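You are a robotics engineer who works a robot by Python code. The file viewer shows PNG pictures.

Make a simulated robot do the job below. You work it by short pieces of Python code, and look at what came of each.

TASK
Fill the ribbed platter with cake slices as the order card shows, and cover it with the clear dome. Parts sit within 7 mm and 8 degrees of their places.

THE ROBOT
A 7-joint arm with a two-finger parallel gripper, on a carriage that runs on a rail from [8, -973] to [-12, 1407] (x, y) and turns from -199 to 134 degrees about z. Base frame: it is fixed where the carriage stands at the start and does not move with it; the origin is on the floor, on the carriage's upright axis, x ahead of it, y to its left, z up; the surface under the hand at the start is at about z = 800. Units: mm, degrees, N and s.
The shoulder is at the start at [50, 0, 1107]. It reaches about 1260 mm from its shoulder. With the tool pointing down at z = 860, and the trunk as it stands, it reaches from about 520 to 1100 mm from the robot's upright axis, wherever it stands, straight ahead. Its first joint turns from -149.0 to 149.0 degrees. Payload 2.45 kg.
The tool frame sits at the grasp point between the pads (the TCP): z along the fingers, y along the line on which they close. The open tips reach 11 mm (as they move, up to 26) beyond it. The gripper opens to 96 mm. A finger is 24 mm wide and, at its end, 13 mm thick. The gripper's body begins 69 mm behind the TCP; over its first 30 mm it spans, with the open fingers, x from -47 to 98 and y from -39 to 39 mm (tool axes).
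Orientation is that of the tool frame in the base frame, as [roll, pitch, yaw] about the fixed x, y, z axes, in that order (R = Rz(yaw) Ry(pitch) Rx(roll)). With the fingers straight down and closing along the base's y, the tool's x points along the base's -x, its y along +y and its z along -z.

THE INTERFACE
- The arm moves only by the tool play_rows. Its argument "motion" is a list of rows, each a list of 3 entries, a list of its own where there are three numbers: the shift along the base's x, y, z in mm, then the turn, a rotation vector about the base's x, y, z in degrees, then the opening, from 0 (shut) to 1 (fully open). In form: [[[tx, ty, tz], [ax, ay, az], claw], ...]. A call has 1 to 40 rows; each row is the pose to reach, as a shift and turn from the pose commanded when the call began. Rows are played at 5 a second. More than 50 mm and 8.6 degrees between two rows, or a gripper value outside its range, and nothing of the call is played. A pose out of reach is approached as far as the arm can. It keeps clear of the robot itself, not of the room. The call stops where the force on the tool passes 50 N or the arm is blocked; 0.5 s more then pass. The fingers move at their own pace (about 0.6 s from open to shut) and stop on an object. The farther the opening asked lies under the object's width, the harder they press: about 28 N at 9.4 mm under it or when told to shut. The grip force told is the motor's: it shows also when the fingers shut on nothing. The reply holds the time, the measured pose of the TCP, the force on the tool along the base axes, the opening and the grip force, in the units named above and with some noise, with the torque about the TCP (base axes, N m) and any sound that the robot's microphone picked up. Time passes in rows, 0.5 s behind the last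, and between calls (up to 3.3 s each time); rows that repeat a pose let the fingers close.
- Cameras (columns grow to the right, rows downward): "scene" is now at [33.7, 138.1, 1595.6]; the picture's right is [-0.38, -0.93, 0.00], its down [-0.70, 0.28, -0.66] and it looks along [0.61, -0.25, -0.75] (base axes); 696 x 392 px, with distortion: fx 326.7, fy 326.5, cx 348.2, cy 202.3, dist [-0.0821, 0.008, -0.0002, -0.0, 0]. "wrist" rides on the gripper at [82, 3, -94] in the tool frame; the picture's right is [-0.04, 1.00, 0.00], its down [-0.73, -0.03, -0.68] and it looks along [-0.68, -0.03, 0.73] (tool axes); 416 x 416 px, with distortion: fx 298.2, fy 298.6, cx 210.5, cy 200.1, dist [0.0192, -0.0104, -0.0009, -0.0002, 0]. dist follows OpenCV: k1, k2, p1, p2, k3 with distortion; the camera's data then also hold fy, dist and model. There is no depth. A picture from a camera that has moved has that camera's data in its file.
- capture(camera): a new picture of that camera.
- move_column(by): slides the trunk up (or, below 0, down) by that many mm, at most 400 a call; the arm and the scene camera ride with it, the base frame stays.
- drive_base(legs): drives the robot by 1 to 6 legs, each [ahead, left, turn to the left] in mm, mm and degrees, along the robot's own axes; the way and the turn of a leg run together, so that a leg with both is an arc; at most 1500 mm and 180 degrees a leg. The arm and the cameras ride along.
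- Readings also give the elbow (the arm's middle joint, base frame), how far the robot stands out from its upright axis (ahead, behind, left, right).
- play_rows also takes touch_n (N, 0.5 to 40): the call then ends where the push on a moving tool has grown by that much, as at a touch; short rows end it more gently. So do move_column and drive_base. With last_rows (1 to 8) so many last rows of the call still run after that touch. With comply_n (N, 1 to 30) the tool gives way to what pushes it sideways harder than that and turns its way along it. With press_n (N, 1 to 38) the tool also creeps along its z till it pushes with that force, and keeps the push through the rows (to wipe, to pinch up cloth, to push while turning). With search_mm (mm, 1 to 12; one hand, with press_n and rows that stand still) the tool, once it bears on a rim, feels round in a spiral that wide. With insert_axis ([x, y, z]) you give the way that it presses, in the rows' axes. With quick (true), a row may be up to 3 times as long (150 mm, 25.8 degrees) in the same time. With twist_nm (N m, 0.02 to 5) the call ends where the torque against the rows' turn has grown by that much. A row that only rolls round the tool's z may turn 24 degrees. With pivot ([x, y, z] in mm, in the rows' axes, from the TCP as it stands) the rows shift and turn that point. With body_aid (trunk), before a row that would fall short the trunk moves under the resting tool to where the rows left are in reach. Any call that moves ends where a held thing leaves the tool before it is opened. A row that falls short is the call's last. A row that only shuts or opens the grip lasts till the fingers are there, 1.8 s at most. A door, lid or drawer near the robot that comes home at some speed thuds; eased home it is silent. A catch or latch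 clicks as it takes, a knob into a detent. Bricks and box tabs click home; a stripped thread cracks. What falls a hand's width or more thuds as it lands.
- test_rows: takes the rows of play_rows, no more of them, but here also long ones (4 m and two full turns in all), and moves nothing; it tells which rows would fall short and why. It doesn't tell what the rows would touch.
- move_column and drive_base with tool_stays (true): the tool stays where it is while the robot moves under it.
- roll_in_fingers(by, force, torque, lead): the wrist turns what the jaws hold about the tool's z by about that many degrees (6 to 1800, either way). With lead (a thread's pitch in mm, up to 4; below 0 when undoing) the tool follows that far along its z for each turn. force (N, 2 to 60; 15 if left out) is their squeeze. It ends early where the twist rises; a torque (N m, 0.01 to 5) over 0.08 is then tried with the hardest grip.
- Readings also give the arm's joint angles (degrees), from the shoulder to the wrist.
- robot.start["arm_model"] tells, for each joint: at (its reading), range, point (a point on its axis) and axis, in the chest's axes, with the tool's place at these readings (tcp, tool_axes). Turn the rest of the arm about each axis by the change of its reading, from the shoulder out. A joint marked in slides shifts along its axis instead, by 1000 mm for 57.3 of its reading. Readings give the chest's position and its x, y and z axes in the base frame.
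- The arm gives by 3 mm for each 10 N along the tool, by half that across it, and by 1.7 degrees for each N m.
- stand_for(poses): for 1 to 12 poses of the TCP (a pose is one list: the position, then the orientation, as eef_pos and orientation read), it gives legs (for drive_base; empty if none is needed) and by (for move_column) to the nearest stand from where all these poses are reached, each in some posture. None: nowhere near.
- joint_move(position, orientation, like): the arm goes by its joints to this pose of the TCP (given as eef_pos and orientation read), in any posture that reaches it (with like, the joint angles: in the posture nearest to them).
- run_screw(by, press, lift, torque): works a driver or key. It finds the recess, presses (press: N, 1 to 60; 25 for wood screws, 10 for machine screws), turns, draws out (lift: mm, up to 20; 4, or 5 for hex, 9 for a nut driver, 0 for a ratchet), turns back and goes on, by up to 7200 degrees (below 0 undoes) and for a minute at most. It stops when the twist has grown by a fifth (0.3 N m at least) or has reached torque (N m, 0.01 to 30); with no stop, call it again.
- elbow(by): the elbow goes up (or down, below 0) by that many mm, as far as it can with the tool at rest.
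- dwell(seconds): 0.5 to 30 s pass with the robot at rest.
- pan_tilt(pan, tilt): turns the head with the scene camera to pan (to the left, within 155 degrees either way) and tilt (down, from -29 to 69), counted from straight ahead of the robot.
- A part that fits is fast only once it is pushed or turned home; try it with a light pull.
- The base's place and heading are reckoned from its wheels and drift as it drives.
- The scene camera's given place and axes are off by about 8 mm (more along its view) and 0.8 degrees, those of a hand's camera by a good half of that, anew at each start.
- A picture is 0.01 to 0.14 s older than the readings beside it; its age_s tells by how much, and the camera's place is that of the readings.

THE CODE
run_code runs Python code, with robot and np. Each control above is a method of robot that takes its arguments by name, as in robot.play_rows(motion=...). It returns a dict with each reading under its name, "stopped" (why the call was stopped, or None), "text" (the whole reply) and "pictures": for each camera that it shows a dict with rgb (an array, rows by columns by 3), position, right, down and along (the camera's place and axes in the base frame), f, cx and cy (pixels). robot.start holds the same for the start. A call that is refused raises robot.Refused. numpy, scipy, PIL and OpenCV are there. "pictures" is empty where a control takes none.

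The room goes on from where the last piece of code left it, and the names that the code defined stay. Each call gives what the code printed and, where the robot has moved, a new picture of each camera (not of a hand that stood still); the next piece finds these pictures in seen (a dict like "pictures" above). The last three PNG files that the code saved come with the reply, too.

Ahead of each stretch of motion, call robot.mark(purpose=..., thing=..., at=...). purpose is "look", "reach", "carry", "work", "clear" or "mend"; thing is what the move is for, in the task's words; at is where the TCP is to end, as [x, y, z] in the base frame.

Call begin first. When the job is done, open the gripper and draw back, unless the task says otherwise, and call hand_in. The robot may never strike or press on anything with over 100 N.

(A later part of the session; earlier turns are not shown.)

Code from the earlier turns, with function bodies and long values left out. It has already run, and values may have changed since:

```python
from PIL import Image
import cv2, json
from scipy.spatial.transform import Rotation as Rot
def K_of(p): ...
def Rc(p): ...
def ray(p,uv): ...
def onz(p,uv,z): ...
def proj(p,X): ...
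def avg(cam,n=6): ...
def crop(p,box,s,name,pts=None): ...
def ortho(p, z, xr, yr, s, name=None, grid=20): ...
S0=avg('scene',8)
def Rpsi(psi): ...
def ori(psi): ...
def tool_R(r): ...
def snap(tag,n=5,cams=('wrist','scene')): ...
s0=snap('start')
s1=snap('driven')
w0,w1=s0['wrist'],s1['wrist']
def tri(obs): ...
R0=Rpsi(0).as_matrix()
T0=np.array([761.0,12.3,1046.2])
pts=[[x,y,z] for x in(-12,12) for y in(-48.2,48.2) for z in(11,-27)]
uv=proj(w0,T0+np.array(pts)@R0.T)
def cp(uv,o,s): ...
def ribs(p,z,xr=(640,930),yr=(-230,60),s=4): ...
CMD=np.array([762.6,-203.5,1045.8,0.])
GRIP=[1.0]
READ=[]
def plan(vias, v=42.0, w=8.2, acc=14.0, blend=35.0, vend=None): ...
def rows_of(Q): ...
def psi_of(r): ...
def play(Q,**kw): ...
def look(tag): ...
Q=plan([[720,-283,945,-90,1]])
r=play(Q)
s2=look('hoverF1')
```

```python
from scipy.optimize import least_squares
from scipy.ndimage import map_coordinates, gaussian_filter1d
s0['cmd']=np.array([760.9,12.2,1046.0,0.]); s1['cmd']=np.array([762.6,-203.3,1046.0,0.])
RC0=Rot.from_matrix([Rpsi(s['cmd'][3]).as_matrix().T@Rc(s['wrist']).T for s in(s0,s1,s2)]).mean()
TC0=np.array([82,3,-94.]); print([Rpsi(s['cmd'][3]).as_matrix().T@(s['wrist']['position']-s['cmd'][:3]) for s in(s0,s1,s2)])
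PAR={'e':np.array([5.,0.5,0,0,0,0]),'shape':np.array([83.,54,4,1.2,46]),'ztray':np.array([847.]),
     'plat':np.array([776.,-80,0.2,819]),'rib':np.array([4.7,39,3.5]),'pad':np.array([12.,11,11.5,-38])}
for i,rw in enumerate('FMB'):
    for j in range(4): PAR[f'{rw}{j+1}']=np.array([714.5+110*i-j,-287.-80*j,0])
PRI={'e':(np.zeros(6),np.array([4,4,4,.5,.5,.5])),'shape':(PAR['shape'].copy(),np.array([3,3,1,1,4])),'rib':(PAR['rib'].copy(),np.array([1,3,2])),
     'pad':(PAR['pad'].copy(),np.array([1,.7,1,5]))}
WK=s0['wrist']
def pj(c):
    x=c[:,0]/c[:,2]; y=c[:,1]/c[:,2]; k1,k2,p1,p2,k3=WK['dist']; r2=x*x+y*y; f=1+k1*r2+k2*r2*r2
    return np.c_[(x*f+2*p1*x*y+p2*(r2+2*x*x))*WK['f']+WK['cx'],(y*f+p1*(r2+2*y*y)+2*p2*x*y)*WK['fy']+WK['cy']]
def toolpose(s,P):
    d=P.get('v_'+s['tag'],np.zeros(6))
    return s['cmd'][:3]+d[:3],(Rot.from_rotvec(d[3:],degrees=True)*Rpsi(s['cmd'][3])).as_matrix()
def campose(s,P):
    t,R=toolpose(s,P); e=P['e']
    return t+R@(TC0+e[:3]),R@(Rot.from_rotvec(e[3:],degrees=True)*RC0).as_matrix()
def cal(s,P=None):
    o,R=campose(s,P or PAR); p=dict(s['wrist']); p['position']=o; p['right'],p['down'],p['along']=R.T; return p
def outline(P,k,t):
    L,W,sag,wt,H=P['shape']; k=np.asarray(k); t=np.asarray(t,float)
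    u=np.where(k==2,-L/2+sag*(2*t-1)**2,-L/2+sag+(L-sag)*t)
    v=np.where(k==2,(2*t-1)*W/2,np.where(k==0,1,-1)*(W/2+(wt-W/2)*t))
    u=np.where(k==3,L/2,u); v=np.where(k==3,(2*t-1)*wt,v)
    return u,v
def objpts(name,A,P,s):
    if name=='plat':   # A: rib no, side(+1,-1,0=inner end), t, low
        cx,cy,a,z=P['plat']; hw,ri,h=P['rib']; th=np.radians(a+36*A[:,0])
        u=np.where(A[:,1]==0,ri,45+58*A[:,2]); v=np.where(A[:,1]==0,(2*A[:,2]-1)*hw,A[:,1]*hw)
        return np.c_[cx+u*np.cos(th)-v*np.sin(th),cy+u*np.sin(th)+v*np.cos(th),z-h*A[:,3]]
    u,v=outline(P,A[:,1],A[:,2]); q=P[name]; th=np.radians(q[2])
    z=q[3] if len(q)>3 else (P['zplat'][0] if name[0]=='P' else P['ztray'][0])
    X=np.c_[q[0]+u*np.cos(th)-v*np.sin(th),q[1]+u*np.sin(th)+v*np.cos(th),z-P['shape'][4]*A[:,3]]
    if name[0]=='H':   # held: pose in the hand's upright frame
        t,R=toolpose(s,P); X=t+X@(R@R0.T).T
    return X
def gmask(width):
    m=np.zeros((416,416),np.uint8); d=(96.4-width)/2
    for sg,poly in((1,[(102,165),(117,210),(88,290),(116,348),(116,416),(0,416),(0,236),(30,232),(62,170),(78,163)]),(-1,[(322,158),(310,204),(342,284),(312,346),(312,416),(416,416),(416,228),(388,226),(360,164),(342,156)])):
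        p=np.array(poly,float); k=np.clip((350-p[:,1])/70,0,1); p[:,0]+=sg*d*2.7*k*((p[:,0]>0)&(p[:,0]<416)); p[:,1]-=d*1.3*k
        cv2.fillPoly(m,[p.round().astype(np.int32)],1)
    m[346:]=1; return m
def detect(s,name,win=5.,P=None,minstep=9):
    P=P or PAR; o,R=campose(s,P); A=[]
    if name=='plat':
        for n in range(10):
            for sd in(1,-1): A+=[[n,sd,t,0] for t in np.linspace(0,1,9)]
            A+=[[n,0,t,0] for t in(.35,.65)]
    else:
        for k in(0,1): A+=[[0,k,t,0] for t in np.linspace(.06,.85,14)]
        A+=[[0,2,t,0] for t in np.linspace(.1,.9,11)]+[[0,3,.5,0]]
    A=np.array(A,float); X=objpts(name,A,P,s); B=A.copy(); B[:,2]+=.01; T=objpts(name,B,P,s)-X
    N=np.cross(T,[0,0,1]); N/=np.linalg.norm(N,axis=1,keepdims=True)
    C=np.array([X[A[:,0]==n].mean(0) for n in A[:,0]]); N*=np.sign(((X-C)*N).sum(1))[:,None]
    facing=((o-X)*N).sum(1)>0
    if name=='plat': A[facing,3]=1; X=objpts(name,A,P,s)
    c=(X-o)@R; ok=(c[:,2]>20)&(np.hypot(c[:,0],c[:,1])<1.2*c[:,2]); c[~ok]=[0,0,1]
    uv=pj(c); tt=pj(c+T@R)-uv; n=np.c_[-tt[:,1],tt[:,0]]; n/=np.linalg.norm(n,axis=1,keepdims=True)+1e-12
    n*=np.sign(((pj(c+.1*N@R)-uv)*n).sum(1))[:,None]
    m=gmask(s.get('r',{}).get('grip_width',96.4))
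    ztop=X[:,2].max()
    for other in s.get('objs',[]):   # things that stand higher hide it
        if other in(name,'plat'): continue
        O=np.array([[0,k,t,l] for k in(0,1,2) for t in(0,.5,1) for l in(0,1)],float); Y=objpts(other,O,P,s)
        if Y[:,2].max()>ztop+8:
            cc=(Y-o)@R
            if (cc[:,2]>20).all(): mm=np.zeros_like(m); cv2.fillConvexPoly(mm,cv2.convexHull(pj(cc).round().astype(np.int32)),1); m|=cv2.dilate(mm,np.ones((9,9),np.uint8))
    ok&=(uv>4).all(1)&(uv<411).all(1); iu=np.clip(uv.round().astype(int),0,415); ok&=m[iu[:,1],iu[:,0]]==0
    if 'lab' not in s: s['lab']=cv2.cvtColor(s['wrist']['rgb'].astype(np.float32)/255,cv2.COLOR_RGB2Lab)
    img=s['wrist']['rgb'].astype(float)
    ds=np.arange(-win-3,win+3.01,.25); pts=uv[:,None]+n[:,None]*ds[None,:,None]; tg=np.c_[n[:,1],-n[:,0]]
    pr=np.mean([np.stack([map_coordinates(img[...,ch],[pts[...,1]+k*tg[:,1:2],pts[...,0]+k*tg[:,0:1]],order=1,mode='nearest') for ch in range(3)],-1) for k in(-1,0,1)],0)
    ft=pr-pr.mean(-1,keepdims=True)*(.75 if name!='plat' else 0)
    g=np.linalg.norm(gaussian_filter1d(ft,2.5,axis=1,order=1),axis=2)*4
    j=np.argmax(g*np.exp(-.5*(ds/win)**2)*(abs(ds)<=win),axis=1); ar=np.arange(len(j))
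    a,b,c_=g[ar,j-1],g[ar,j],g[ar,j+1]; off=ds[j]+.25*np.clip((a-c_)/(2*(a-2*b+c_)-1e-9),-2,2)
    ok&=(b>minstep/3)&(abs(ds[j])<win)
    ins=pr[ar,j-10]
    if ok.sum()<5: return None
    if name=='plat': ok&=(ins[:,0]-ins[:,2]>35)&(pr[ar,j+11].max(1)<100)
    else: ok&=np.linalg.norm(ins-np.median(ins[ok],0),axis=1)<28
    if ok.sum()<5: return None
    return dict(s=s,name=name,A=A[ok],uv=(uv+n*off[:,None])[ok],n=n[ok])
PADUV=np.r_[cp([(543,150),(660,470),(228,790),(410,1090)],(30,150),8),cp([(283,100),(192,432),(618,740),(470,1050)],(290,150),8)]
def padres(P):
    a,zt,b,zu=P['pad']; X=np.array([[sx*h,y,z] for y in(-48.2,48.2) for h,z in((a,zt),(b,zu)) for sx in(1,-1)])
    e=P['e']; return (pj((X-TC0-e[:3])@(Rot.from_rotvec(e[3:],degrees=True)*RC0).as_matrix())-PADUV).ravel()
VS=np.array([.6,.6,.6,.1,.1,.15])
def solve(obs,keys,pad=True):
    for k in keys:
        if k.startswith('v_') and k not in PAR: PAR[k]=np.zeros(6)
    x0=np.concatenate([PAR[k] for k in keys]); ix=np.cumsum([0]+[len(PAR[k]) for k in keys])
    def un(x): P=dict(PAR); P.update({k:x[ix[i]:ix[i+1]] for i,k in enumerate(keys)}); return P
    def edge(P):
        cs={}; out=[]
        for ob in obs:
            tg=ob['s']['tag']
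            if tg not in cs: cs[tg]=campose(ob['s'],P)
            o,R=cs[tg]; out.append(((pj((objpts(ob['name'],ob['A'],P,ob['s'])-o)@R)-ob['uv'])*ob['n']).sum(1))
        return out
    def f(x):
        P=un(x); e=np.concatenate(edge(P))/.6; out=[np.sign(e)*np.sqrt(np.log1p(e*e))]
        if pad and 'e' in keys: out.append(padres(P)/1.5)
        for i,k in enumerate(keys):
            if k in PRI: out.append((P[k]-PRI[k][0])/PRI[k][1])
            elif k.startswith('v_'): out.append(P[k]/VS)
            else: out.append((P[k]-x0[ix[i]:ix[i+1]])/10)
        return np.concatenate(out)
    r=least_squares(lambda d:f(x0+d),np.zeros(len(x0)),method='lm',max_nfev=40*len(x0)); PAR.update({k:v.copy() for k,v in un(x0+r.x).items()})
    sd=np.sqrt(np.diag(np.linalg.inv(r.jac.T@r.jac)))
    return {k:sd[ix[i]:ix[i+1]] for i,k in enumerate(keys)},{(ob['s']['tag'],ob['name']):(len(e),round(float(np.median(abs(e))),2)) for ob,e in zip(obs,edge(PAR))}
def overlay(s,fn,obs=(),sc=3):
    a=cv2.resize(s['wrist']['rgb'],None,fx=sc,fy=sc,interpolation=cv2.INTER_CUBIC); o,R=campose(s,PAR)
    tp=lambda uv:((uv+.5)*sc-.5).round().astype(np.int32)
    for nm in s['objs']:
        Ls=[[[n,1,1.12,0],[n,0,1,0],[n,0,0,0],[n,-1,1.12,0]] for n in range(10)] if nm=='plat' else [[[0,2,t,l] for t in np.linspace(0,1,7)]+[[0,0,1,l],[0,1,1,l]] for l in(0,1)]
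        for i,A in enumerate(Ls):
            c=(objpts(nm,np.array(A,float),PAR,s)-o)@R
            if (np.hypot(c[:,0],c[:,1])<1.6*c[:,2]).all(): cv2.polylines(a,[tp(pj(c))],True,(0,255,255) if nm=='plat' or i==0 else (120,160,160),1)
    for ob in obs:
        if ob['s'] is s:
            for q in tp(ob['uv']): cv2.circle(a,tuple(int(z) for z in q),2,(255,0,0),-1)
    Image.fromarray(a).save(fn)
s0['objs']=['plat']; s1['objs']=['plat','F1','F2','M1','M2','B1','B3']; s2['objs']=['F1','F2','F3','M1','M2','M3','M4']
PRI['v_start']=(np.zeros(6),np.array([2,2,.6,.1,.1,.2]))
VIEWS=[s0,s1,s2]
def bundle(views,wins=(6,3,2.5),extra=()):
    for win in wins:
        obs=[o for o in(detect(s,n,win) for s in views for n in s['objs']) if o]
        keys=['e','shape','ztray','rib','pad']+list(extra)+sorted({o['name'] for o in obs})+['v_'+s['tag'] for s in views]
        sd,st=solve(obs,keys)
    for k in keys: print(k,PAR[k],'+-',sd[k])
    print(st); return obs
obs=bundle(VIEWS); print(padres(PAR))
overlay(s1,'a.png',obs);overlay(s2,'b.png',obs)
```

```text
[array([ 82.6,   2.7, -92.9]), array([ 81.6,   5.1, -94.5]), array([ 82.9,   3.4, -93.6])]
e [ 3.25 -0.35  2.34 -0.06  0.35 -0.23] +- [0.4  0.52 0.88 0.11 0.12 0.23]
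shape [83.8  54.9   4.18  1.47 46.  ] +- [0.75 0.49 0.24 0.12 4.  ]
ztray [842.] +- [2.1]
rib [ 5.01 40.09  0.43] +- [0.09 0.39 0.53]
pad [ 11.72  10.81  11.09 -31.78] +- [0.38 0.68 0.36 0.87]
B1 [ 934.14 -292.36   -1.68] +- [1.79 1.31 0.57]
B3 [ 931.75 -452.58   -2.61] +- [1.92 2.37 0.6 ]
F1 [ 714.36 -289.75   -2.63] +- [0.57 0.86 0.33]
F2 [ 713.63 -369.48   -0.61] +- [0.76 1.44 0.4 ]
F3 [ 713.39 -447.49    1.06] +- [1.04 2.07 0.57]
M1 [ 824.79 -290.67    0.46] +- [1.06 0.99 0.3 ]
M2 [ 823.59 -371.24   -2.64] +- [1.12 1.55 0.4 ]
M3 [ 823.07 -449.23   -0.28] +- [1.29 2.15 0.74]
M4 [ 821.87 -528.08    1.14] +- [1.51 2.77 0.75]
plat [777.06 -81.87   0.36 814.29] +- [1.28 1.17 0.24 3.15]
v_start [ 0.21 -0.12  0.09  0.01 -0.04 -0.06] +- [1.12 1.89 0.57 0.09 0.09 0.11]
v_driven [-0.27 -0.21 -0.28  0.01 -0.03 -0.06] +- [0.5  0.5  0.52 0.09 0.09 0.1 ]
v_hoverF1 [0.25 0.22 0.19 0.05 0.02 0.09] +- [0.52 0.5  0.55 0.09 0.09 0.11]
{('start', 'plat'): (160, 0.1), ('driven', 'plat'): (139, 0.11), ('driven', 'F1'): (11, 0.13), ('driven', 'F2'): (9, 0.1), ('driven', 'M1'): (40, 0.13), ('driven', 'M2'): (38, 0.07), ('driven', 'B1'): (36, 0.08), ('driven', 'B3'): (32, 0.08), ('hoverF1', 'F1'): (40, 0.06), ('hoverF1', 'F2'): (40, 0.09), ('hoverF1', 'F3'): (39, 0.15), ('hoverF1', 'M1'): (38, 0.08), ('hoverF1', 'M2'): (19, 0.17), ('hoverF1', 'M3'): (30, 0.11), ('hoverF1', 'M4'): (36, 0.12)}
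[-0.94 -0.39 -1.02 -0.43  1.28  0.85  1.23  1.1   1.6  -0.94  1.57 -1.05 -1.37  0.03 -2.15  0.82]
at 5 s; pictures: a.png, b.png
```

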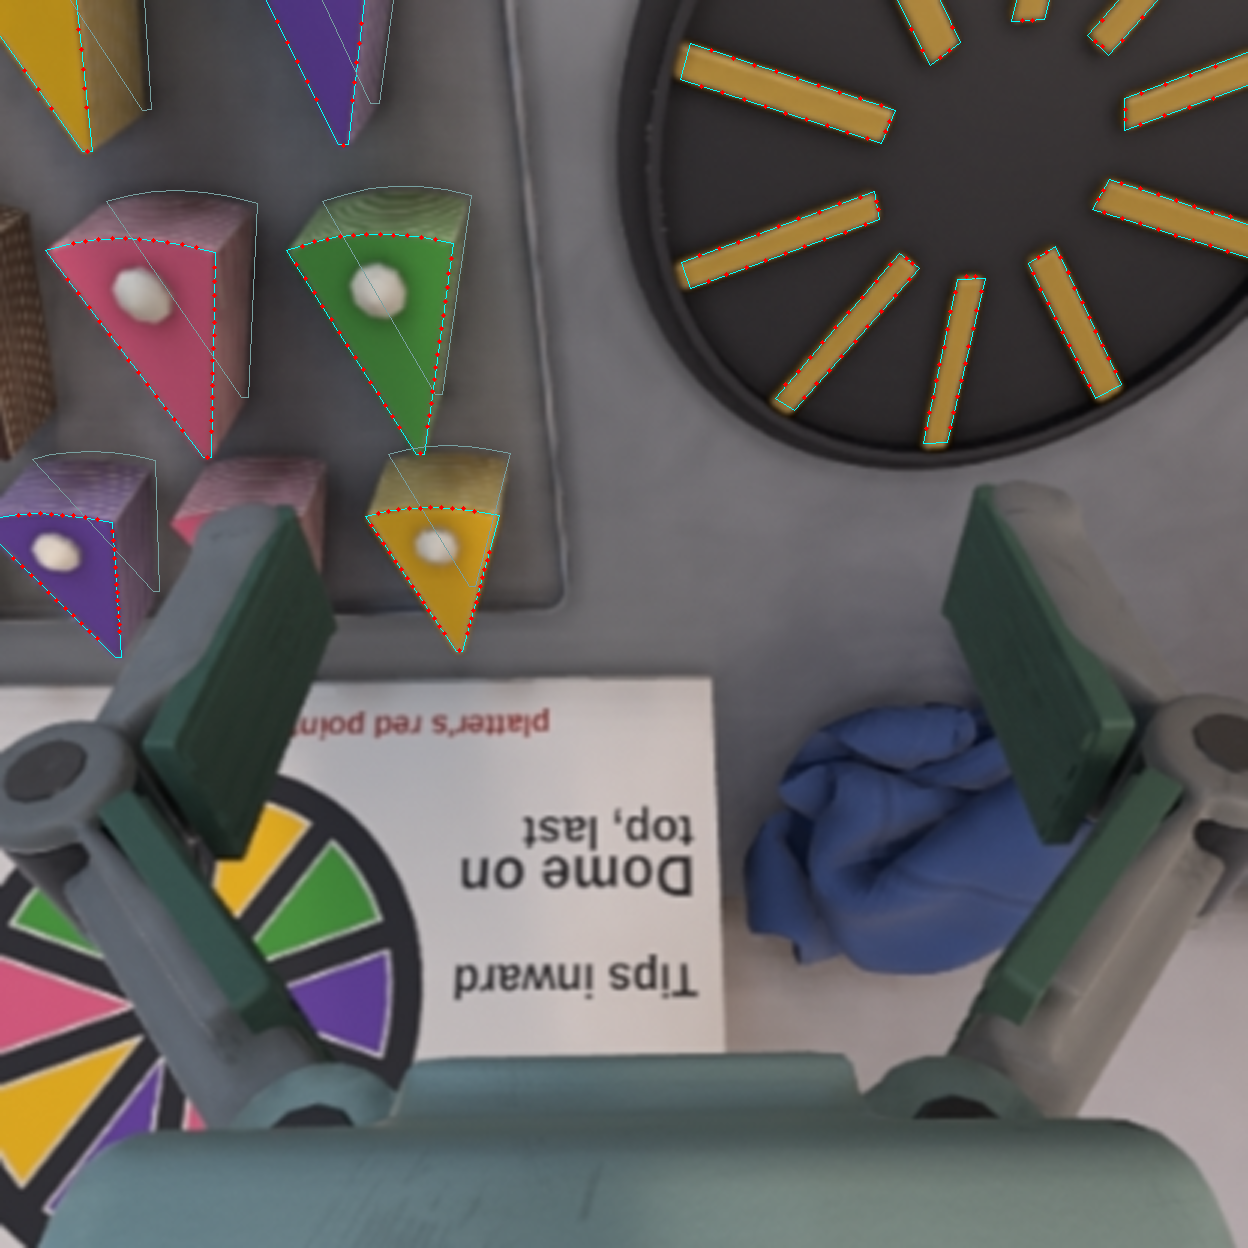

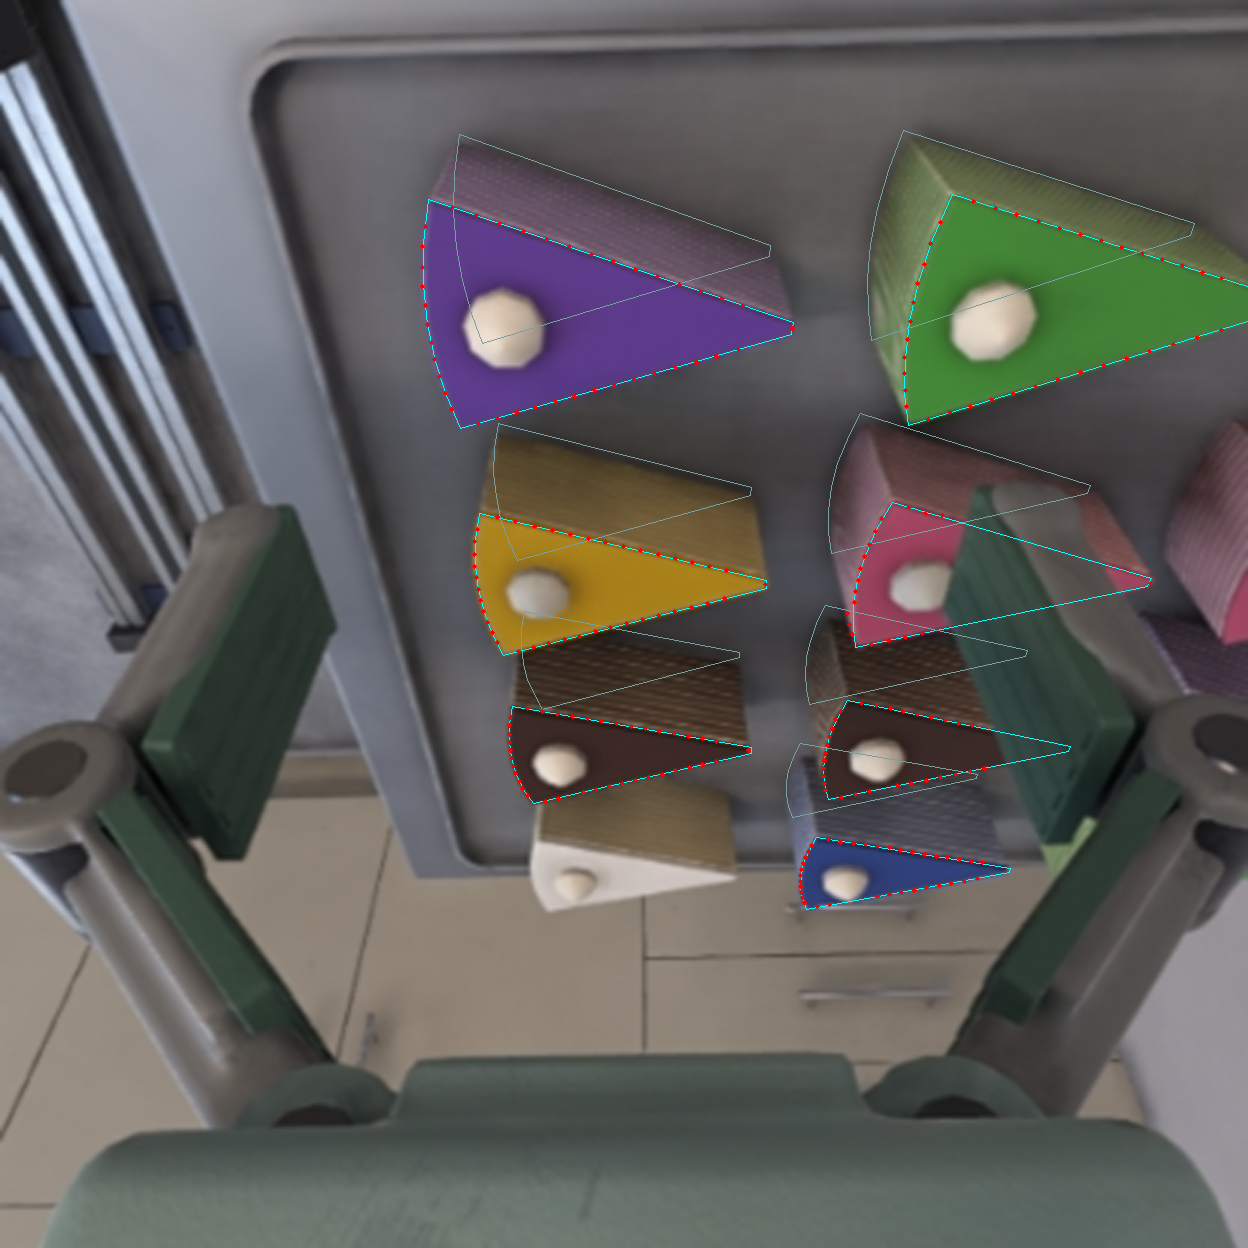

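```python
PAR['shape'][4]=40; PRI['shape'][0][4]=40
G=0.81
q=PAR['F1']; tgt=[q[0],q[1],839,-90+q[2],1]
robot.mark(purpose='reach',thing='purple cake slice',at=[round(float(v),1) for v in tgt[:3]])
Q=plan([[q[0],q[1],870,tgt[3],1],tgt],blend=12.,acc=10.)
Q=np.r_[Q,[tgt[:4]+[G]]]
r=play(Q)
s3=look('gripF1'); PAR['HF1']=np.array([0,0,90.,3.]); s3['objs']=['HF1']
for win in(10,4,2.5):
    ob=detect(s3,'HF1',win); sd,st=solve([ob],['HF1'])
print(PAR['HF1'],sd,st)
overlay(s3,'a.png',[ob])
```

```text
8 rows t 7.7 cmd [ 714.36 -289.75  839.    -92.63] eef [713.9, -289.9, 838.7] [179.9, 0.1, 87.4] F [-0.6, -0.8, 0.3] M [0.0, -0.02, 0.01] w 84.1 15.3
   ["joints allow a turn about the tool's z of: [80.0, -250.0]"]
[-1.67  0.76 90.07  5.38] {'HF1': array([0.29, 0.16, 0.19, 0.3 ])} {('gripF1', 'HF1'): (29, 0.05)}
at 8 s; pictures: scene, wrist, a.png
```

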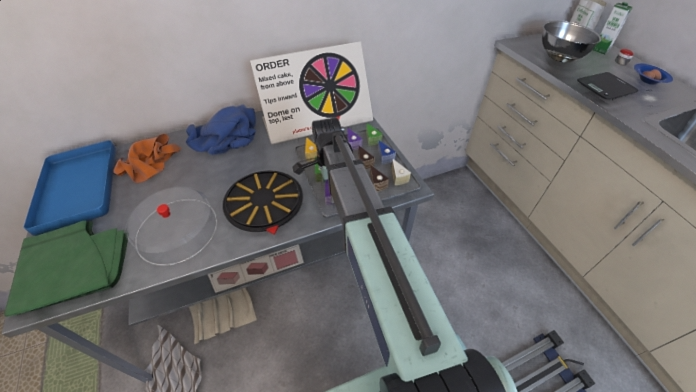

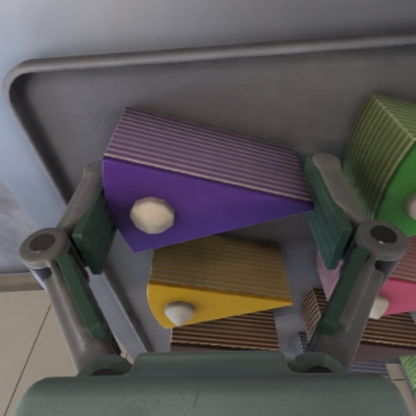

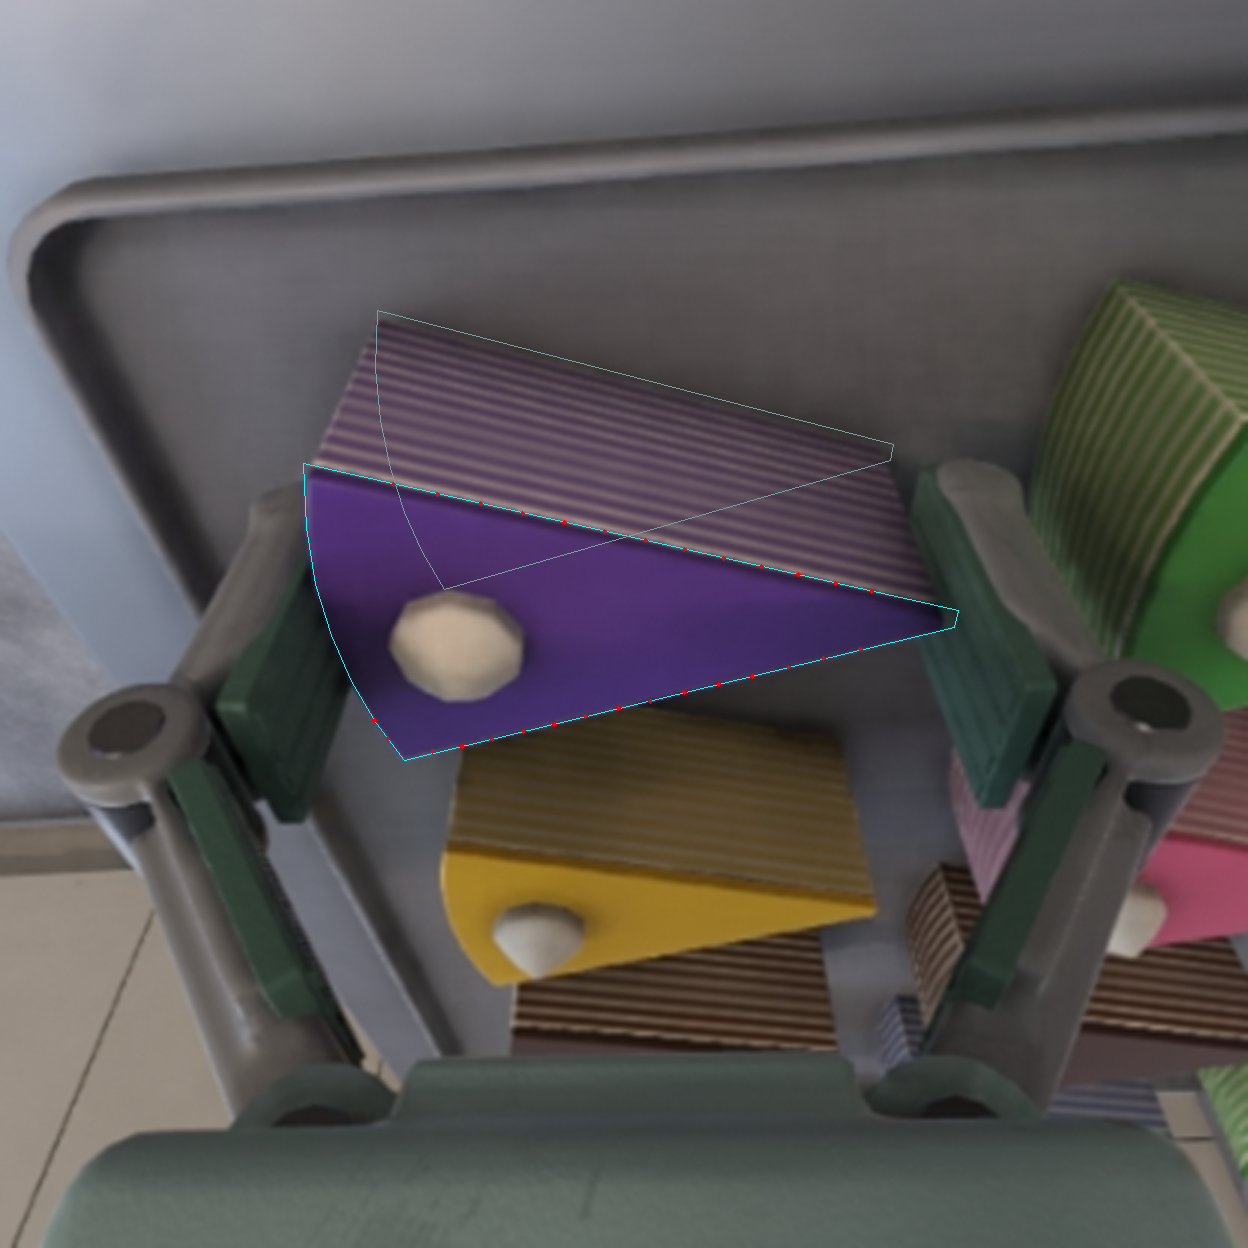

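```python
import inspect
_objpts=objpts
PAR['ice']=np.array([1.5]); PRI['ice']=(np.array([1.5]),np.array([1.]))
def objpts(name,A,P,s):
    X=_objpts(name,A,P,s)
    if name!='plat': X=X-np.outer(A[:,0]*P['ice'][0],[0,0,1])
    return X
_detect=detect; _gmask=gmask; NOMASK=[False]
def gmask(w): return _gmask(w)*(0 if NOMASK[0] else 1)
def detect(s,name,win=5.,P=None,minstep=9):
    NOMASK[0]=name[0]=='H'
    ob=_detect(s,name,win,P,minstep); NOMASK[0]=False
    if ob and name!='plat':
        A=ob['A']; o,R=campose(s,PAR); X=objpts(name,A,PAR,s); B=A.copy(); B[:,2]+=.01
        N=np.cross(objpts(name,B,PAR,s)-X,[0,0,1]); C=objpts(name,np.array([[0,0,.5,0],[0,1,.5,0]]),PAR,s).mean(0)
        N*=np.sign(((X-C)*N).sum(1))[:,None]; A[:,0]=((o-X)*N).sum(1)>0
    return ob
PRI['shape'][0][0]=84.2; PRI['shape'][1][0]=.7
def slot(th,rmid=68.):
    cx,cy,a,z=PAR['plat']; t=np.radians(th+a); return np.array([cx+rmid*np.cos(t),cy+rmid*np.sin(t),th+a+180])
q=slot(342); psi=q[2]-90-360
robot.mark(purpose='carry',thing='purple cake slice',at=[round(q[0],1),round(q[1],1),850])
Q=plan([[CMD[0],CMD[1],915,CMD[3],G],[q[0],q[1],885,psi,G]],blend=[(30,30)])
print(robot.test_rows(motion=rows_of(Q))['text'])
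r=play(Q)
s4=look('overP342'); s4['objs']=['plat','HF1']; s3['objs']=['HF1','F2']
PRI['HF1']=(np.array([0,0,90,3.]),np.array([2,.3,2,3]))
VIEWS=[s0,s1,s2,s3,s4]
obs=bundle(VIEWS,extra=['ice'])
overlay(s4,'a.png',obs)
```

```text
every row is in reach
25 rows t 13.1 cmd [ 841.87 -102.47  885.     72.36] eef [842.7, -102.5, 883.9] [179.9, -0.3, -107.7] F [-0.4, 0.2, -1.8] M [0.01, 0.03, 0.02] w 84.1 15.8
   ["joints allow a turn about the tool's z of: [230.0, -100.0]"]
code9:110: RuntimeWarning: divide by zero encountered in divide
  if k in PRI: out.append((P[k]-PRI[k][0])/PRI[k][1])
scipy/optimize/_numdiff.py:686: RuntimeWarning: invalid value encountered in subtract
  df = [f_eval - f0 for f_eval in f_evals]
Traceback (most recent call last):
  File "code11", line 30, in <module>
    obs=bundle(VIEWS,extra=['ice'])
  File "code9", line 136, in bundle
    sd,st=solve(obs,keys)
          ~~~~~^^^^^^^^^^
  File "code9", line 114, in solve
    r=least_squares(lambda d:f(x0+d),np.zeros(len(x0)),method='lm',max_nfev=40*len(x0)); PAR.update({k:v.copy() for k,v in un(x0+r.x).items()})
ValueError: Residuals are not finite in the initial point.
at 13 s; pictures: scene, wrist
```

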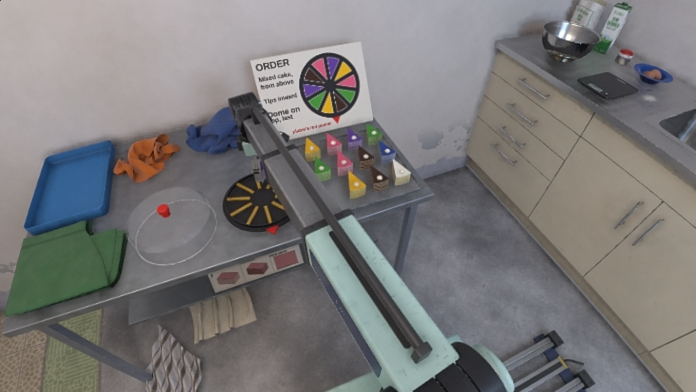

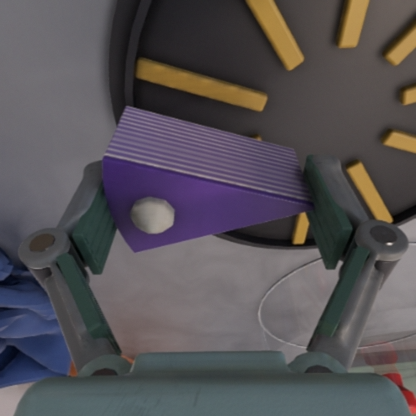

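```python
PRI['shape']=(PRI['shape'][0],np.array([.7,3,1,1,4.]))
PAR['HF1b']=PAR['HF1'].copy(); PRI['HF1b']=PRI['HF1']; s4['objs']=['plat','HF1b']
obs=bundle(VIEWS,wins=(8,4,2.5),extra=['ice'])
overlay(s4,'a.png',obs)
p=cal(s4); ortho(p,PAR['plat'][3],(700,930),(-230,60),4.5,'b.png',10)
crop(s4['wrist'],(90,0,330,140),5,'c.png');
```

```text
e [ 4.01 -0.44  2.27 -0.02  0.27 -0.24] +- [0.37 0.39 0.81 0.09 0.11 0.19]
shape [83.84 54.76  4.25  1.54 40.  ] +- [0.4  0.3  0.2  0.12 4.  ]
ztray [842.03] +- [1.11]
rib [ 4.97 40.01 -0.07] +- [0.06 0.21 0.37]
pad [ 11.83  11.03  11.25 -31.67] +- [0.38 0.65 0.36 0.82]
ice [0.32] +- [0.23]
B1 [ 934.86 -292.14   -1.63] +- [0.96 0.81 0.55]
B3 [ 932.55 -452.97   -2.62] +- [1.19 1.33 0.58]
F1 [ 714.14 -289.68   -2.61] +- [0.44 0.54 0.29]
F2 [ 713.38 -369.78   -0.4 ] +- [0.57 0.81 0.32]
F3 [ 713.12 -448.27    1.14] +- [0.82 1.17 0.55]
HF1 [-1.86  0.33 90.06  5.25] +- [0.48 0.18 0.25 0.87]
HF1b [-1.61  0.31 89.81  4.93] +- [0.47 0.18 0.26 0.87]
M1 [ 824.92 -290.52    0.48] +- [0.6  0.58 0.26]
M2 [ 823.82 -371.37   -2.61] +- [0.71 0.84 0.37]
M3 [ 823.3  -449.91   -0.28] +- [0.9  1.21 0.73]
M4 [ 822.16 -529.37    1.16] +- [1.13 1.62 0.73]
plat [776.42 -81.72   0.43 815.7 ] +- [0.51 0.62 0.18 1.44]
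v_start [ 0.19 -0.04  0.19  0.01 -0.03 -0.  ] +- [0.96 1.04 0.56 0.09 0.09 0.1 ]
v_driven [-0.31  0.22  0.36  0.07 -0.04 -0.01] +- [0.46 0.43 0.48 0.09 0.09 0.09]
v_hoverF1 [0.33 0.12 0.45 0.03 0.01 0.09] +- [0.42 0.43 0.43 0.09 0.09 0.11]
v_gripF1 [ 0.64  0.78 -0.33 -0.06  0.02  0.04] +- [0.43 0.49 0.52 0.1  0.09 0.14]
v_overP342 [-0.68 -1.11 -0.67 -0.05 -0.02 -0.13] +- [0.52 0.5  0.53 0.09 0.1  0.09]
{('start', 'plat'): (160, 0.15), ('driven', 'plat'): (139, 0.09), ('driven', 'F1'): (11, 0.16), ('driven', 'F2'): (9, 0.07), ('driven', 'M1'): (40, 0.1), ('driven', 'M2'): (39, 0.06), ('driven', 'B1'): (36, 0.09), ('driven', 'B3'): (32, 0.08), ('hoverF1', 'F1'): (40, 0.05), ('hoverF1', 'F2'): (40, 0.08), ('hoverF1', 'F3'): (39, 0.13), ('hoverF1', 'M1'): (38, 0.1), ('hoverF1', 'M2'): (19, 0.15), ('hoverF1', 'M3'): (30, 0.1), ('hoverF1', 'M4'): (36, 0.07), ('gripF1', 'HF1'): (32, 0.11), ('gripF1', 'F2'): (38, 0.23), ('overP342', 'plat'): (70, 0.32), ('overP342', 'HF1b'): (33, 0.2)}
at 13 s; pictures: a.png, b.png, c.png
```

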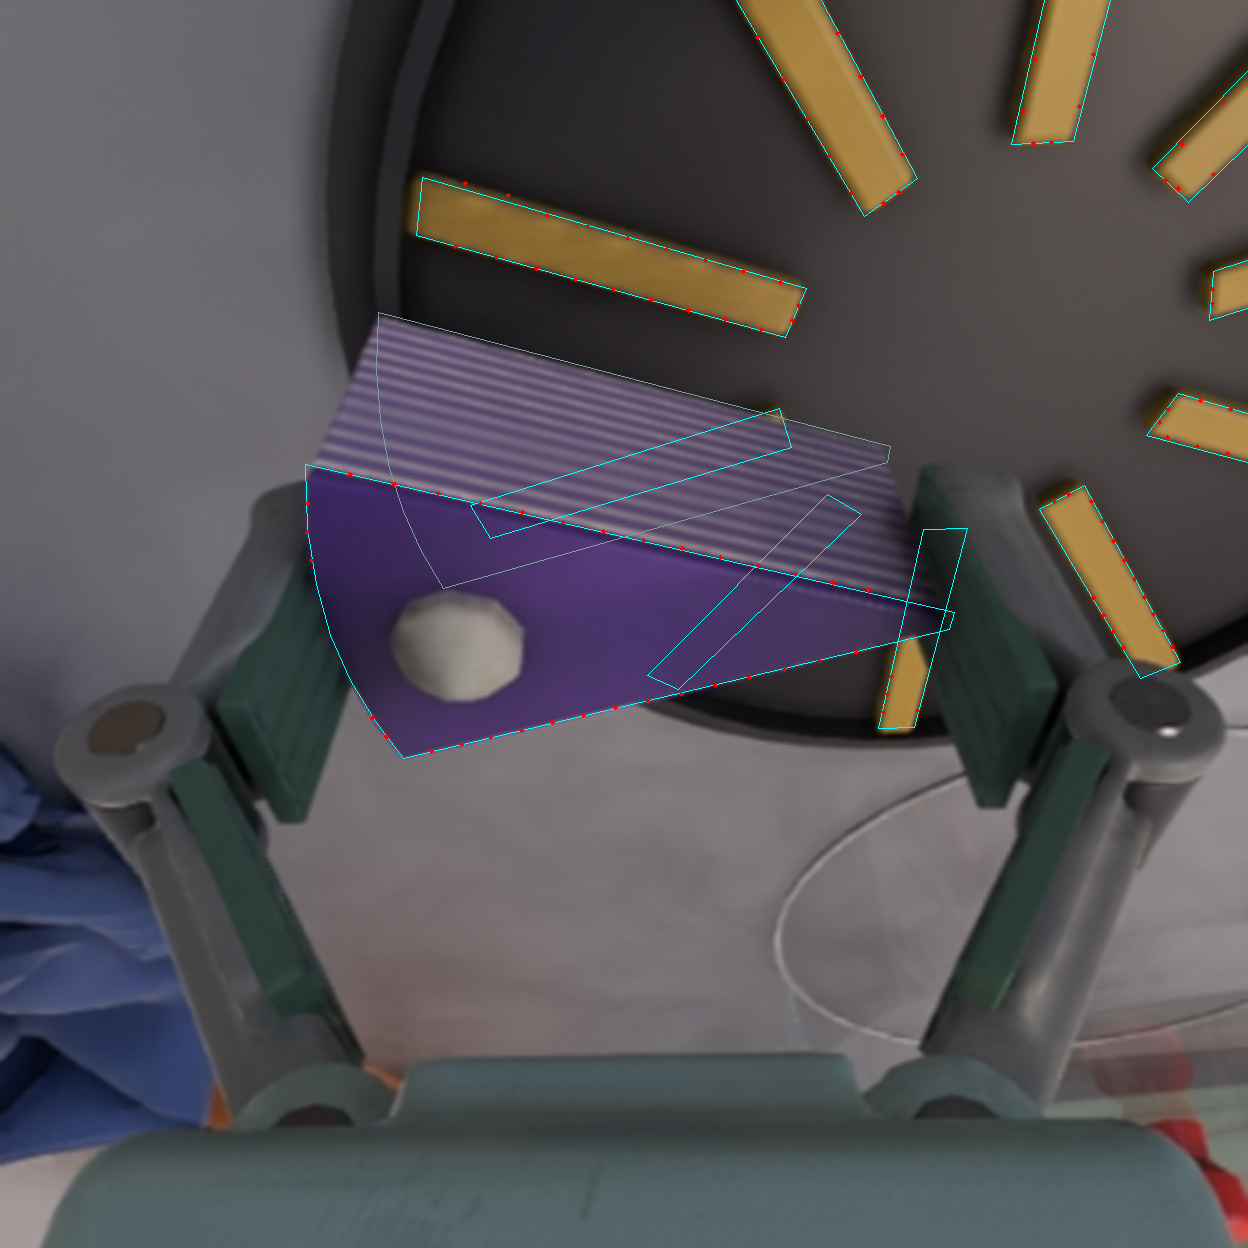

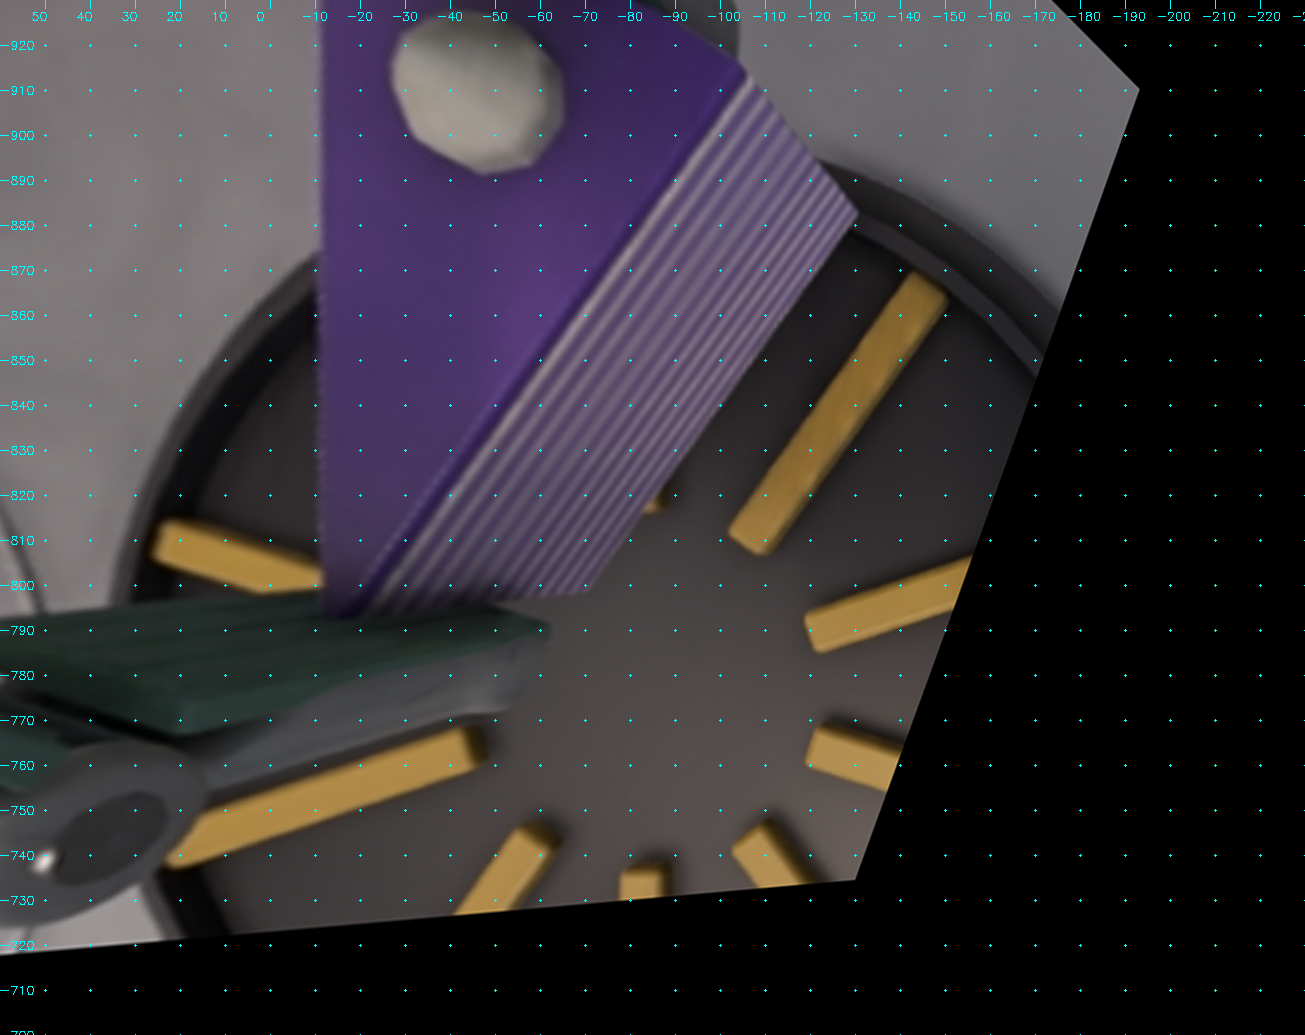

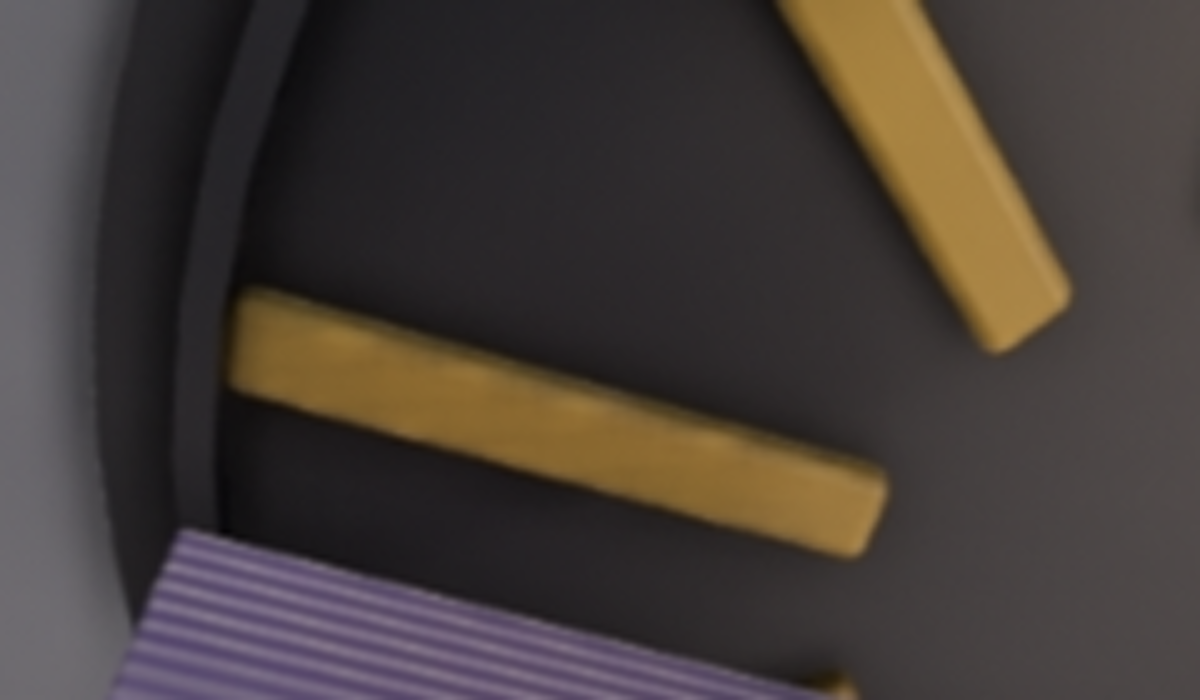

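```python
PAR['ice']=np.array([.5,2.]); PRI['ice']=(np.array([1.,2.]),np.array([1.,1.]))
def objpts(name,A,P,s):
    X=_objpts(name,A,P,s)
    if name!='plat': X=X-np.outer(A[:,0]*P['ice'][int(name[0]=='H' or s['cmd'][2]<880)],[0,0,1])
    return X
PRI['HF1']=(np.array([0,0,90,3.]),np.array([1,.3,2,1])); PRI['HF1b']=(np.array([0,0,90,3.]),np.array([2,.3,2,1]))
obs=bundle(VIEWS,wins=(3,2.5),extra=['ice'])
overlay(s4,'a.png',obs)
crop(s4['wrist'],(90,95,350,265),5,'b.png');
# what the readings say of the true pose against the commanded one
for s in VIEWS[2:]:
    print(s['tag'],np.array(s['r']['eef_pos'])-s['cmd'][:3], s['wrist']['position']-s['cmd'][:3]-Rpsi(s['cmd'][3]).apply(TC0),(Rot.from_matrix(Rc(s['wrist']).T)*(Rpsi(s['cmd'][3])*RC0).inv()).as_rotvec(degrees=True))
```

```text
e [ 3.82 -0.44  3.26 -0.02  0.29 -0.24] +- [0.36 0.39 0.63 0.09 0.11 0.19]
shape [84.04 54.84  4.23  1.51 40.  ] +- [0.38 0.3  0.2  0.13 4.  ]
ztray [840.37] +- [0.87]
rib [ 4.97 40.01 -0.06] +- [0.06 0.21 0.37]
pad [ 11.82  11.64  11.21 -30.72] +- [0.38 0.56 0.36 0.65]
ice [0.64 0.27] +- [0.29 0.24]
B1 [ 935.8  -292.52   -1.63] +- [0.95 0.81 0.55]
B3 [ 933.52 -454.     -2.57] +- [1.17 1.31 0.59]
F1 [ 714.18 -290.06   -2.63] +- [0.44 0.52 0.29]
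F2 [ 713.38 -370.53   -0.38] +- [0.58 0.78 0.32]
F3 [ 713.09 -449.41    1.18] +- [0.83 1.14 0.54]
HF1 [-1.55  0.37 90.05  4.03] +- [0.45 0.19 0.25 0.58]
HF1b [-1.33  0.34 89.76  3.77] +- [0.46 0.19 0.27 0.59]
M1 [ 825.45 -290.9     0.47] +- [0.59 0.57 0.27]
M2 [ 824.35 -372.08   -2.59] +- [0.7  0.82 0.36]
M3 [ 823.79 -451.08   -0.28] +- [0.89 1.19 0.72]
M4 [ 822.66 -530.92    1.11] +- [1.12 1.61 0.74]
plat [776.46 -81.75   0.43 814.66] +- [0.52 0.62 0.18 1.35]
v_start [ 0.13 -0.02  0.2   0.01 -0.03 -0.  ] +- [0.96 1.04 0.56 0.09 0.09 0.1 ]
v_driven [-0.43  0.24  0.61  0.05 -0.05 -0.02] +- [0.46 0.43 0.47 0.09 0.09 0.09]
v_hoverF1 [ 0.43  0.31  0.5  -0.   -0.    0.09] +- [0.42 0.44 0.43 0.09 0.09 0.11]
v_gripF1 [ 0.68  0.7  -0.61 -0.03  0.02  0.04] +- [0.43 0.51 0.51 0.1  0.09 0.14]
v_overP342 [-0.7  -1.25 -0.7  -0.06 -0.02 -0.13] +- [0.52 0.5  0.53 0.09 0.1  0.09]
{('start', 'plat'): (160, 0.15), ('driven', 'plat'): (139, 0.1), ('driven', 'F1'): (11, 0.11), ('driven', 'F2'): (9, 0.09), ('driven', 'M1'): (40, 0.1), ('driven', 'M2'): (40, 0.06), ('driven', 'B1'): (36, 0.09), ('driven', 'B3'): (32, 0.08), ('hoverF1', 'F1'): (40, 0.06), ('hoverF1', 'F2'): (40, 0.07), ('hoverF1', 'F3'): (39, 0.08), ('hoverF1', 'M1'): (38, 0.1), ('hoverF1', 'M2'): (19, 0.13), ('hoverF1', 'M3'): (30, 0.07), ('hoverF1', 'M4'): (36, 0.06), ('gripF1', 'HF1'): (32, 0.14), ('gripF1', 'F2'): (38, 0.15), ('overP342', 'plat'): (70, 0.31), ('overP342', 'HF1b'): (32, 0.17)}
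hoverF1 [-0.4 -0.9 -0.2] [ 0.4  0.9 -0.4] [ 0.02  0.17 -0.03]
gripF1 [-0.46 -0.15 -0.3 ] [-0.62  0.17  0.  ] [-0.21 -0.07  0.  ]
overP342 [ 0.83 -0.03 -1.1 ] [ 0.94  0.91 -0.5 ] [-0.21  0.28 -0.13]
at 13 s; pictures: a.png, b.png
```

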